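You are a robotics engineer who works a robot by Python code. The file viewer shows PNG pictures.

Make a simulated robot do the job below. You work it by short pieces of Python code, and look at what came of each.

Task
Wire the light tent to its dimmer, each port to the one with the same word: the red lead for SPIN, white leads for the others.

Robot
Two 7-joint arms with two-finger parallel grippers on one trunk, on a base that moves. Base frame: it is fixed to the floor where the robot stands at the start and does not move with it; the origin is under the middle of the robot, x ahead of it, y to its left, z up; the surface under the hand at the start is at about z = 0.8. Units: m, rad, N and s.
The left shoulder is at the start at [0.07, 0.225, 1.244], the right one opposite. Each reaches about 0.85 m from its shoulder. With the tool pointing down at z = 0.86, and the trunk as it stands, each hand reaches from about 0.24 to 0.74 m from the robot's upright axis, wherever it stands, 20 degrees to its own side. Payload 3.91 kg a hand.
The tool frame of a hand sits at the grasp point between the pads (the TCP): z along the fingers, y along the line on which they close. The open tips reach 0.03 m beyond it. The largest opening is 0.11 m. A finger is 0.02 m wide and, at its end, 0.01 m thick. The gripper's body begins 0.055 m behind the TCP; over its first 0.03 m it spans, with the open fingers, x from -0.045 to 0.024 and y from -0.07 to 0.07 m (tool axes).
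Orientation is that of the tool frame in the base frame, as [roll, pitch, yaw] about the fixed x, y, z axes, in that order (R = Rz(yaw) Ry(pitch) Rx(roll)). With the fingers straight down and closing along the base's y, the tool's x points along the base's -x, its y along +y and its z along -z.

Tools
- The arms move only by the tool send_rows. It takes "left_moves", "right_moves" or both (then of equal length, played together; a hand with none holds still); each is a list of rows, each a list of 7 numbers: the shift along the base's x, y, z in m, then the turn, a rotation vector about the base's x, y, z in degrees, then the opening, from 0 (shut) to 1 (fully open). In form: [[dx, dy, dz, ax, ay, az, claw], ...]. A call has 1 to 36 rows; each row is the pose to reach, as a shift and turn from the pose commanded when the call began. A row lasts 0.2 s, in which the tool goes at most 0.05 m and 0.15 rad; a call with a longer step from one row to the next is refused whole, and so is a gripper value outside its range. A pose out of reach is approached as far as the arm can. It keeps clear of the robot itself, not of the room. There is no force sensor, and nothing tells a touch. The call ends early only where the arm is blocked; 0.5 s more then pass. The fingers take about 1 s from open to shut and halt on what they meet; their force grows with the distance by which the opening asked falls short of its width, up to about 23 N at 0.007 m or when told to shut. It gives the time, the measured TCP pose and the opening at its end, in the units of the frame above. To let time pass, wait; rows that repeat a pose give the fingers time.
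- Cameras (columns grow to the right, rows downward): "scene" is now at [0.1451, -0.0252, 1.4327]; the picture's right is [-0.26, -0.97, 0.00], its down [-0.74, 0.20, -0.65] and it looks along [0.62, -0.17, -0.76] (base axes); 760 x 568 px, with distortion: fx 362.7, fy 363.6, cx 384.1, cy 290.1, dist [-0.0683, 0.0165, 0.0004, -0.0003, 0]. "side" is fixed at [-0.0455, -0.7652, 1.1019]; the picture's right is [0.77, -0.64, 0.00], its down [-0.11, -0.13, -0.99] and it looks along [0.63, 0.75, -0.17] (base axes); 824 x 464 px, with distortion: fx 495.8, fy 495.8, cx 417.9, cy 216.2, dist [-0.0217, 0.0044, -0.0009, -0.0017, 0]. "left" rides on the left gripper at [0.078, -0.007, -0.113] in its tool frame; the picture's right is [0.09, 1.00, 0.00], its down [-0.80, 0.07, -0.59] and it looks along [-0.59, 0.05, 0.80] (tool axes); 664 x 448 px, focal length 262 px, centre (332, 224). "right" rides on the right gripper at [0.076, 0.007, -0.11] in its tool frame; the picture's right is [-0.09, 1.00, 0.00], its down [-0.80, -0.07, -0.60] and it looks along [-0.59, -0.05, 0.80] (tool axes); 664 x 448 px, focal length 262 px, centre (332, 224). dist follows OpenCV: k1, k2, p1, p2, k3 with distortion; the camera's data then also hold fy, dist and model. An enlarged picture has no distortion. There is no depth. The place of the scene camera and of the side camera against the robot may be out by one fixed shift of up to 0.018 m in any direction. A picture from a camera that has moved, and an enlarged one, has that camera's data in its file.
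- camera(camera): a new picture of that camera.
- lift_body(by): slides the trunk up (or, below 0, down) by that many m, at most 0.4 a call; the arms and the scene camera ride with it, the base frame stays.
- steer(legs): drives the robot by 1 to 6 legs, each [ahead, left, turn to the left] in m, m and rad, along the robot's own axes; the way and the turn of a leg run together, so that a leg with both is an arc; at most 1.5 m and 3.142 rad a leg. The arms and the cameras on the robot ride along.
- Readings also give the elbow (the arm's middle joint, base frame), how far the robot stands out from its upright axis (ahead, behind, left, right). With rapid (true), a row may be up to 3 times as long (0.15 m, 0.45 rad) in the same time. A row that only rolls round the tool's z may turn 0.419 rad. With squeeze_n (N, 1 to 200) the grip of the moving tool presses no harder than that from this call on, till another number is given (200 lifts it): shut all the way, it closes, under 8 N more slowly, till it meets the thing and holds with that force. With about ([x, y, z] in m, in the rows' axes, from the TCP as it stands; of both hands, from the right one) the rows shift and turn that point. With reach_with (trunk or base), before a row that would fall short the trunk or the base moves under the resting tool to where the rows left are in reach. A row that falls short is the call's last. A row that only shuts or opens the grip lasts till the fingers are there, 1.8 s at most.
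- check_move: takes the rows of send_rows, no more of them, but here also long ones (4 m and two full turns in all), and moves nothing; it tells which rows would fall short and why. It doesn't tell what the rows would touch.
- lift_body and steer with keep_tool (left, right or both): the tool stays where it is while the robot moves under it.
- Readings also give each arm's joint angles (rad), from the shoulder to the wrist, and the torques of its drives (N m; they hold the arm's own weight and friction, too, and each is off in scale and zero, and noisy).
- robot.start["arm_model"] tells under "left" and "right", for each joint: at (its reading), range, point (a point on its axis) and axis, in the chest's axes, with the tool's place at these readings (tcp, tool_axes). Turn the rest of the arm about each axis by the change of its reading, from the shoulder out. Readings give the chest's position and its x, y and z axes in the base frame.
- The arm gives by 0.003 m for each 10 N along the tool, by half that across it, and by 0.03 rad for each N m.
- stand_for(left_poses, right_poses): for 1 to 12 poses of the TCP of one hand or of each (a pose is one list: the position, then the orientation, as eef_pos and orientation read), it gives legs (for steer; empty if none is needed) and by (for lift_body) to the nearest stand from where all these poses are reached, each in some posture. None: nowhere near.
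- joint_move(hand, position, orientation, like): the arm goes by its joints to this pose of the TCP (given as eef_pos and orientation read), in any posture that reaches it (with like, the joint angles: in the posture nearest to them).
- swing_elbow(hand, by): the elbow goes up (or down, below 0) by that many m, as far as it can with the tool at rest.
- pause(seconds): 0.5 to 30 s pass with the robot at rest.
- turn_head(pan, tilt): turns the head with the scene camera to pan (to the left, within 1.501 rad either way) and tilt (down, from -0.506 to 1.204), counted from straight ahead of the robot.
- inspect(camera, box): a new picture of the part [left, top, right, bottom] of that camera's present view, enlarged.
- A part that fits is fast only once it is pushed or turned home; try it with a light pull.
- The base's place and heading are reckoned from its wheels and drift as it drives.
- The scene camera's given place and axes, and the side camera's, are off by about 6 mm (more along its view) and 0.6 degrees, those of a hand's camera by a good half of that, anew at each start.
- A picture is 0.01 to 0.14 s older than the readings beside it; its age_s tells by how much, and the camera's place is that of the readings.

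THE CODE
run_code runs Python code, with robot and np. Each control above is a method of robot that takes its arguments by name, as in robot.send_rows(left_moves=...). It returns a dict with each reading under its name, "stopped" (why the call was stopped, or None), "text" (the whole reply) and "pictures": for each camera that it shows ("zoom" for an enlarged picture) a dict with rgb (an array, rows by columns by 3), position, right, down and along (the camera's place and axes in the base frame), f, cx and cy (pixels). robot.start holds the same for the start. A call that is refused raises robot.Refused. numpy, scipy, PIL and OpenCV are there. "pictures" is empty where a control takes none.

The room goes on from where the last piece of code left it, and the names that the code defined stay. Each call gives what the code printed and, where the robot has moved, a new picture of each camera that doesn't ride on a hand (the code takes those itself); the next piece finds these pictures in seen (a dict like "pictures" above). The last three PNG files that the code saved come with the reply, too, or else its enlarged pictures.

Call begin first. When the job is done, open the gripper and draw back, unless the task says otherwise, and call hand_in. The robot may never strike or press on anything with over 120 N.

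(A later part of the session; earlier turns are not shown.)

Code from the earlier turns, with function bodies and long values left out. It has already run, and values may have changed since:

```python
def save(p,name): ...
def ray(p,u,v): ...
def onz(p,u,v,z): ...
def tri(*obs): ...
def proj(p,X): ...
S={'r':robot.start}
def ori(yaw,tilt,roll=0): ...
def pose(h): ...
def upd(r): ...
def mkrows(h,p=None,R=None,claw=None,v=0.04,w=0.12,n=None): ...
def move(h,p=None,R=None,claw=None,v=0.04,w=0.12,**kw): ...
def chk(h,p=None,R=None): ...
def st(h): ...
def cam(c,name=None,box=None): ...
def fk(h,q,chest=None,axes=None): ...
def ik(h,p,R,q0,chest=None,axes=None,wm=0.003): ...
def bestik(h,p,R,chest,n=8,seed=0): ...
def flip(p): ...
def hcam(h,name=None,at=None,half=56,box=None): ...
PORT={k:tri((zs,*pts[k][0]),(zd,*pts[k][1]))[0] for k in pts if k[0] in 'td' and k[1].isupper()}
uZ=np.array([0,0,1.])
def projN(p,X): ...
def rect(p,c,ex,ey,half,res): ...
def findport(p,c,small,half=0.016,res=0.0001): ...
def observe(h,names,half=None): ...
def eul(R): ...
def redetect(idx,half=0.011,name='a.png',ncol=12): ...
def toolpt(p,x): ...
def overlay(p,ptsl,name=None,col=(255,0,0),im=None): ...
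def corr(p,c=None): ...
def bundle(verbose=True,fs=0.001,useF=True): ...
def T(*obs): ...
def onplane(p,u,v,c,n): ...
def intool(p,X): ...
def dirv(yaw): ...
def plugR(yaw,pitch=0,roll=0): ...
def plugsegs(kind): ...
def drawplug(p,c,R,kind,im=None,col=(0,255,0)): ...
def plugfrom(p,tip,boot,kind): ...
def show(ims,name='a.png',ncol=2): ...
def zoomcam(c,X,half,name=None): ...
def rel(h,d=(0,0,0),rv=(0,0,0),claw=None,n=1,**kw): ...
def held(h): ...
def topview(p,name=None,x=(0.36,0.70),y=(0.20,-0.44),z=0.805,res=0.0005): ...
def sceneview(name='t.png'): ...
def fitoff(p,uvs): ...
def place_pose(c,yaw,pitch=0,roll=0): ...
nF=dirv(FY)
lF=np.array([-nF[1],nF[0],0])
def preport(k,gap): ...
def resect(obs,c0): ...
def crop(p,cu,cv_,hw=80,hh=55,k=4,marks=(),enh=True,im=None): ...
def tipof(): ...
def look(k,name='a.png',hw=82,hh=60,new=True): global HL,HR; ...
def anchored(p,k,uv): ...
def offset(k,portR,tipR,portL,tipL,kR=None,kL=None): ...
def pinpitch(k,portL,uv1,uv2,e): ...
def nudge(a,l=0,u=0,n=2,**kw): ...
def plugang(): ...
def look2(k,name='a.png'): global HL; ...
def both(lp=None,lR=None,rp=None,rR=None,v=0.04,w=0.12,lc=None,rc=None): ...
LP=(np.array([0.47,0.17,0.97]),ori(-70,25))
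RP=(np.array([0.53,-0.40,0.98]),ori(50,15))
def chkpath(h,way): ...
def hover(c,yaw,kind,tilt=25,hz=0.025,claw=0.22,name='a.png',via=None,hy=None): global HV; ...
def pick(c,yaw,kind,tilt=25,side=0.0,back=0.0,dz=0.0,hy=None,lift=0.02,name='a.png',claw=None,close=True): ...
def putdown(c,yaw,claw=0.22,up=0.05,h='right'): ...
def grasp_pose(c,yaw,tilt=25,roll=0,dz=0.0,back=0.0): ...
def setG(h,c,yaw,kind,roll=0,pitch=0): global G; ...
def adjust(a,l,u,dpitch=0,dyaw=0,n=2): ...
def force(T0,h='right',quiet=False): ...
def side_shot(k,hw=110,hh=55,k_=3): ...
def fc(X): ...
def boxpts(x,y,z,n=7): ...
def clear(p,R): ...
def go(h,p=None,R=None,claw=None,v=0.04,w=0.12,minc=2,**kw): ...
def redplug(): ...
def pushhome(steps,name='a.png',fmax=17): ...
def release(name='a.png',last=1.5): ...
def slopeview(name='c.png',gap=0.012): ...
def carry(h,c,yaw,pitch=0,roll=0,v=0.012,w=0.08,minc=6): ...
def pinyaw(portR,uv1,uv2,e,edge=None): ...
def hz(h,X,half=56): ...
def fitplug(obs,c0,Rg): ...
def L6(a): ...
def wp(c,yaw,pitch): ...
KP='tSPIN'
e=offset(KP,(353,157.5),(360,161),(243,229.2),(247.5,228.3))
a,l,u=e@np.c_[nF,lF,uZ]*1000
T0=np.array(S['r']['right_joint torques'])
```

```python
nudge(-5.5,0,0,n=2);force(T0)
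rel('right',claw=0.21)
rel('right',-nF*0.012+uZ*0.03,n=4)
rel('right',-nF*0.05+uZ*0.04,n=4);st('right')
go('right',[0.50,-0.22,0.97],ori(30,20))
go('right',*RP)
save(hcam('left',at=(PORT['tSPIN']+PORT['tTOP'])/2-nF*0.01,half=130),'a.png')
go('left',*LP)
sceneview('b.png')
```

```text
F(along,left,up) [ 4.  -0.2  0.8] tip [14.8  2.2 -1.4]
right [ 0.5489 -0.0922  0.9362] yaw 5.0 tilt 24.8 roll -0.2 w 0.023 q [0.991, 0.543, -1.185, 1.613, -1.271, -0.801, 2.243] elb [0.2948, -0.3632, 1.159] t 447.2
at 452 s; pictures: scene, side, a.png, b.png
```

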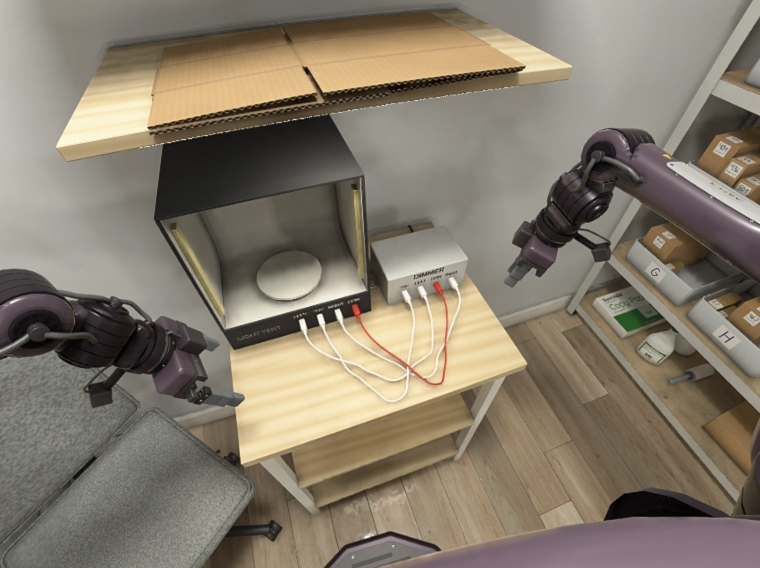

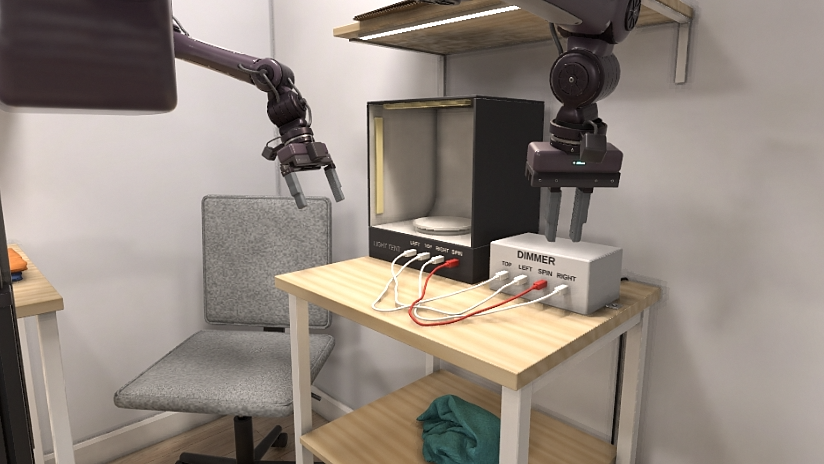

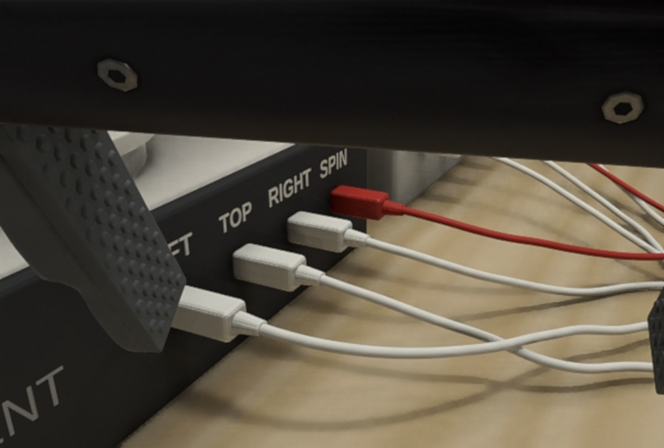

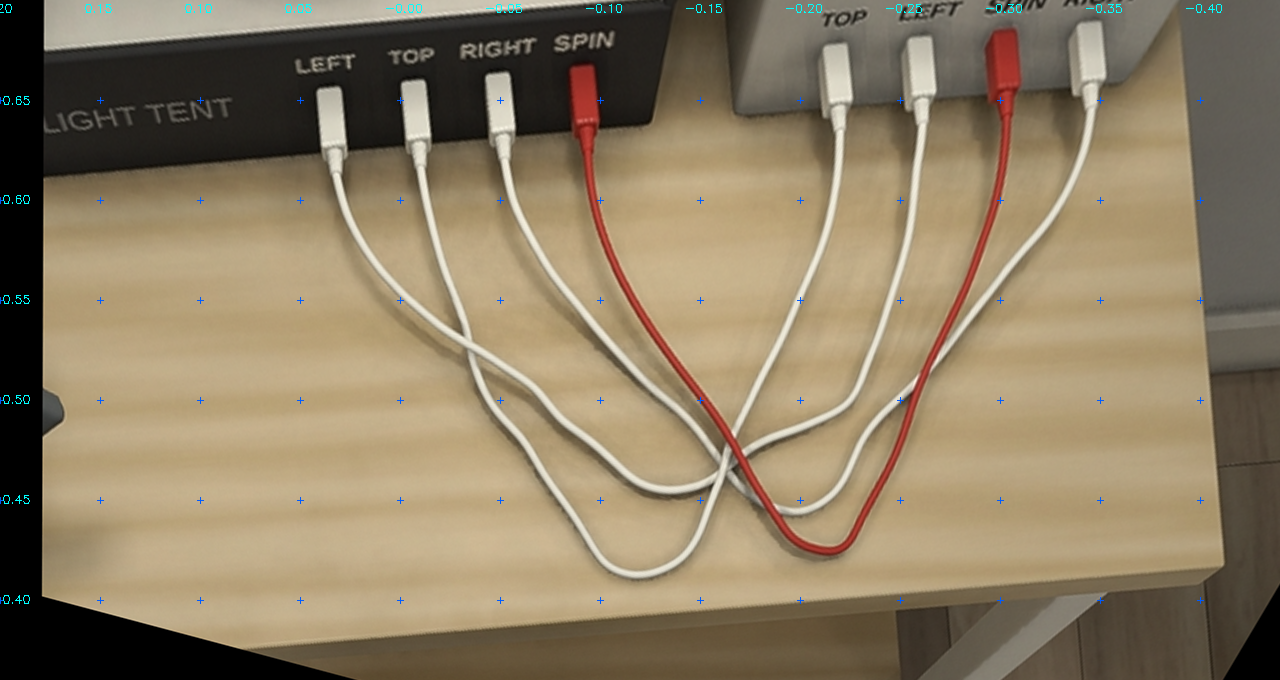

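```python
go('left',[0.49,0.15,0.93],ori(-60,38))
A=hcam('left',at=(PORT['tLEFT']+PORT['tTOP'])/2-nF*0.012,half=60)
B=hcam('left',at=(PORT['tRIGHT']+PORT['tSPIN'])/2-nF*0.012,half=56)
show([A,B],'a.png')
C=zoomcam('side',(PORT['tTOP']+PORT['tRIGHT'])/2-nF*0.012,69)
D=zoomcam('side',(PORT['dLEFT']+PORT['dSPIN'])/2-nF*0.012,69)
show([C,D],'b.png')
cam('scene','c.png',[285,255,485,405])
```

```text
at 453 s; pictures: scene, side, a.png, b.png, c.png
```

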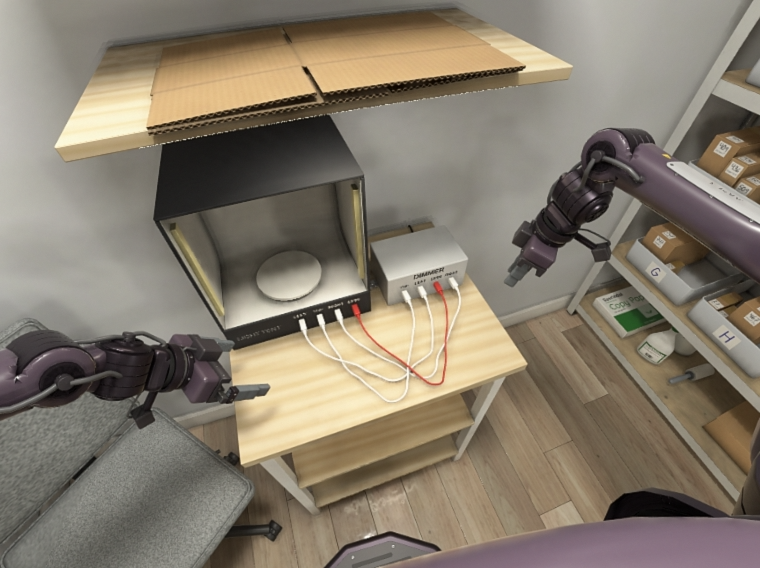

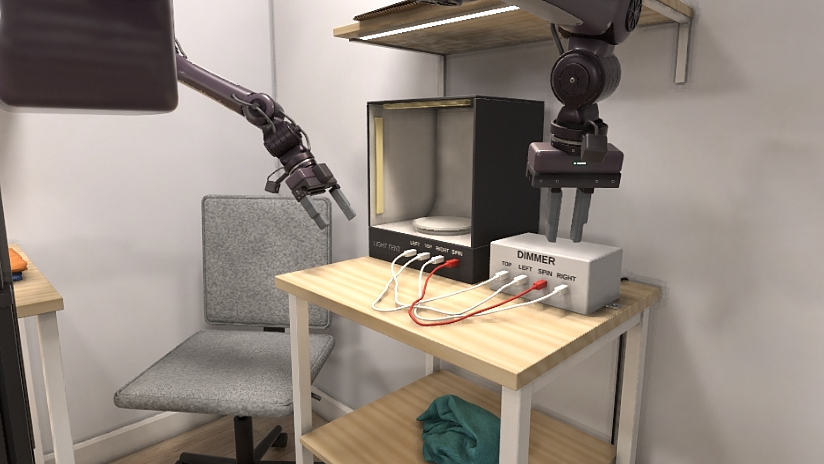

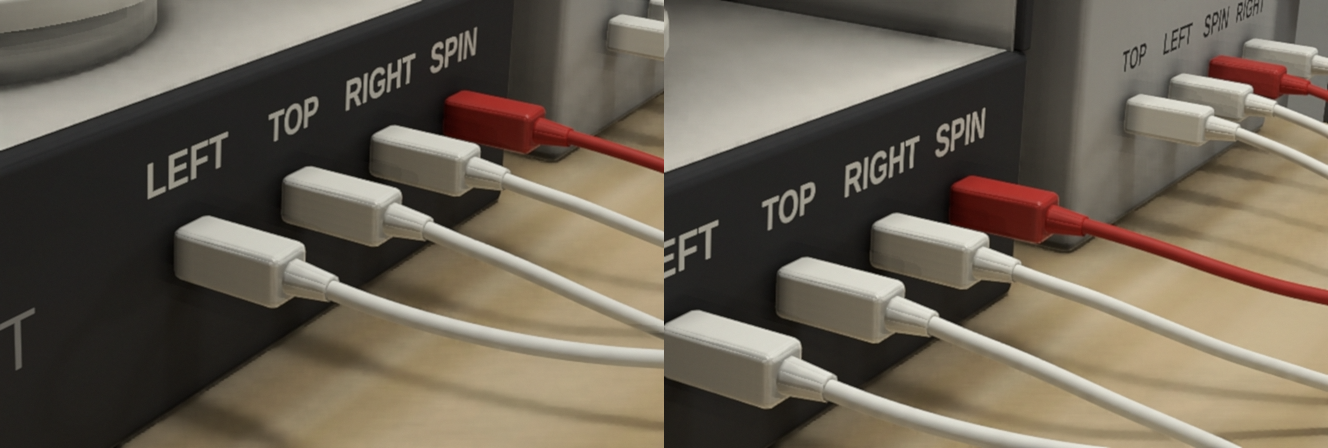

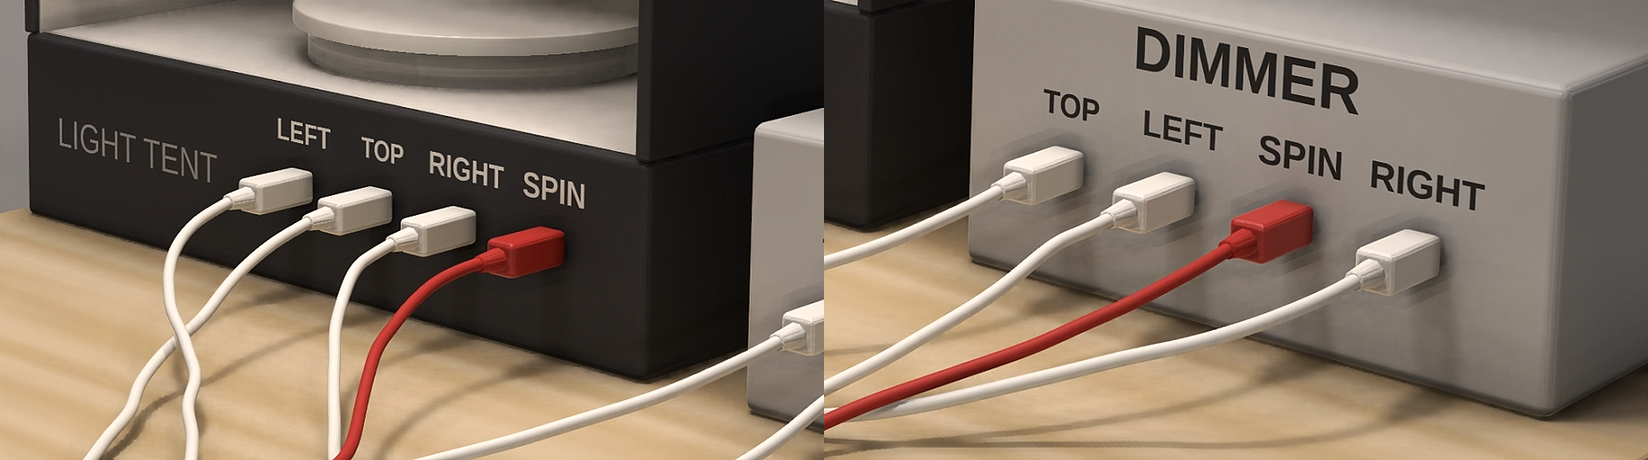

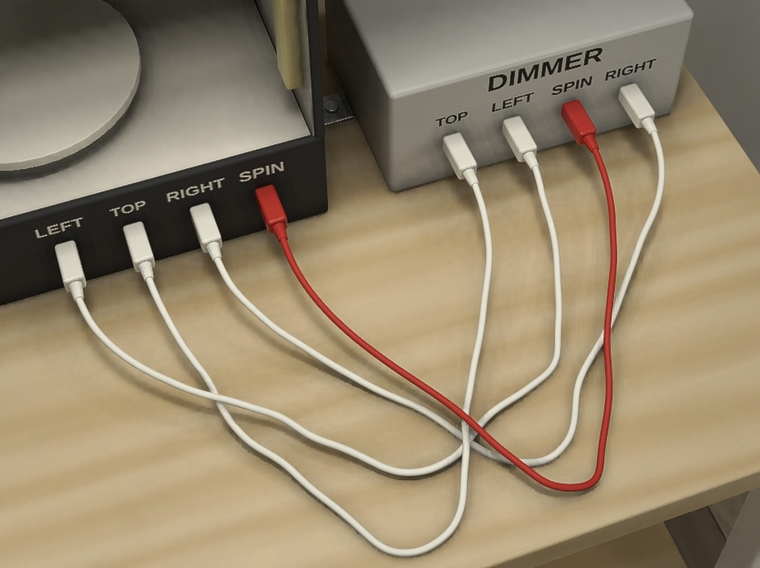

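```python
go('left',[0.40,0.24,1.0],ori(-60,20),claw=1.0)
go('right',[0.42,-0.38,1.0],ori(50,15),claw=1.0)
rel('right',n=4)
upd(robot.pause(seconds=4));st('left');st('right')
cam('scene','a.png',[285,255,485,405])
```

```text
left [0.3994 0.2395 1.0016] yaw -59.9 tilt 20.1 roll -0.1 w 0.11 q [1.714, 1.37, -1.916, 2.203, -1.045, -0.016, 1.325] elb [0.148, 0.5192, 1.3062] t 461.0
right [ 0.4187 -0.3821  0.9996] yaw 50.0 tilt 14.6 roll 0.0 w 0.1101 q [0.927, 1.515, -1.049, 1.927, -1.237, 0.042, 1.093] elb [0.1042, -0.5278, 1.2872] t 461.0
at 461 s; pictures: scene, side, a.png
```

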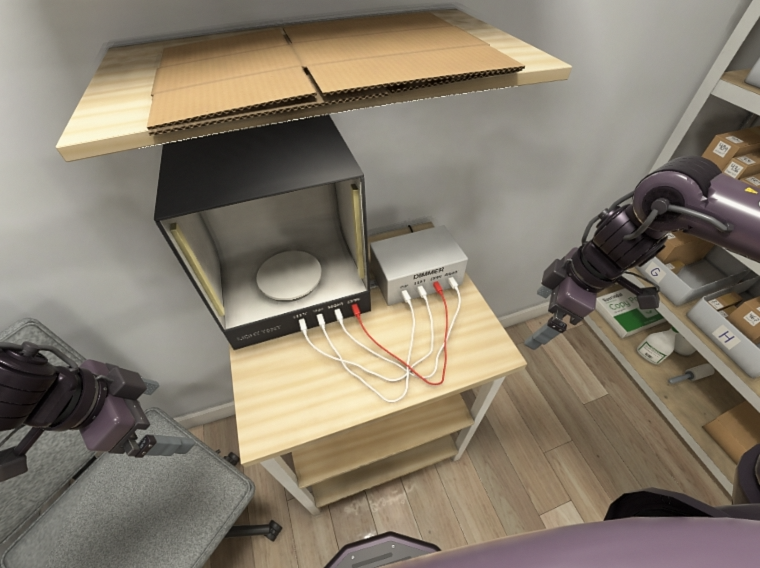

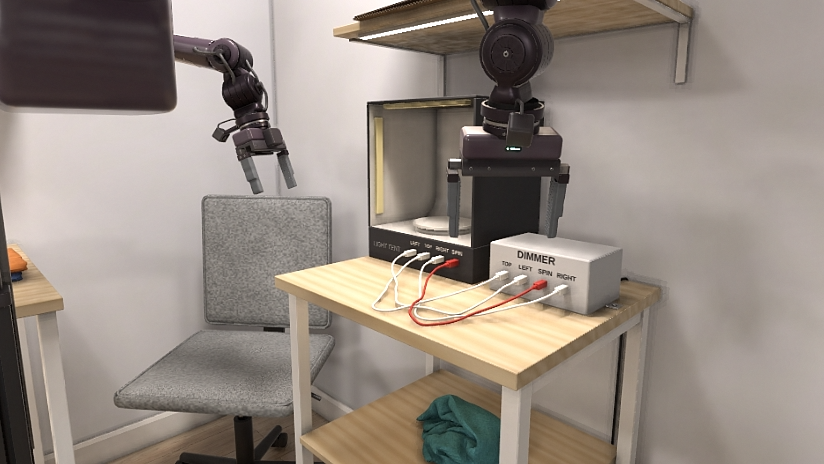

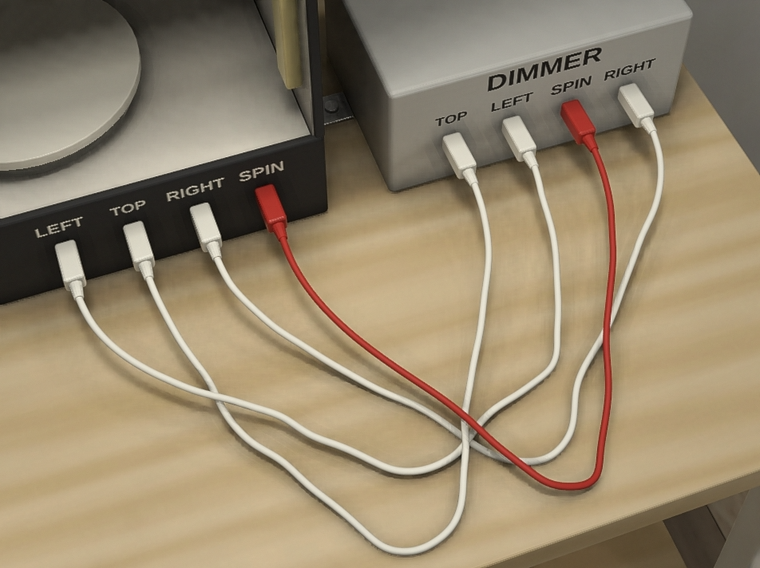

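Request:
hand_in()

```text
Handed in.
```

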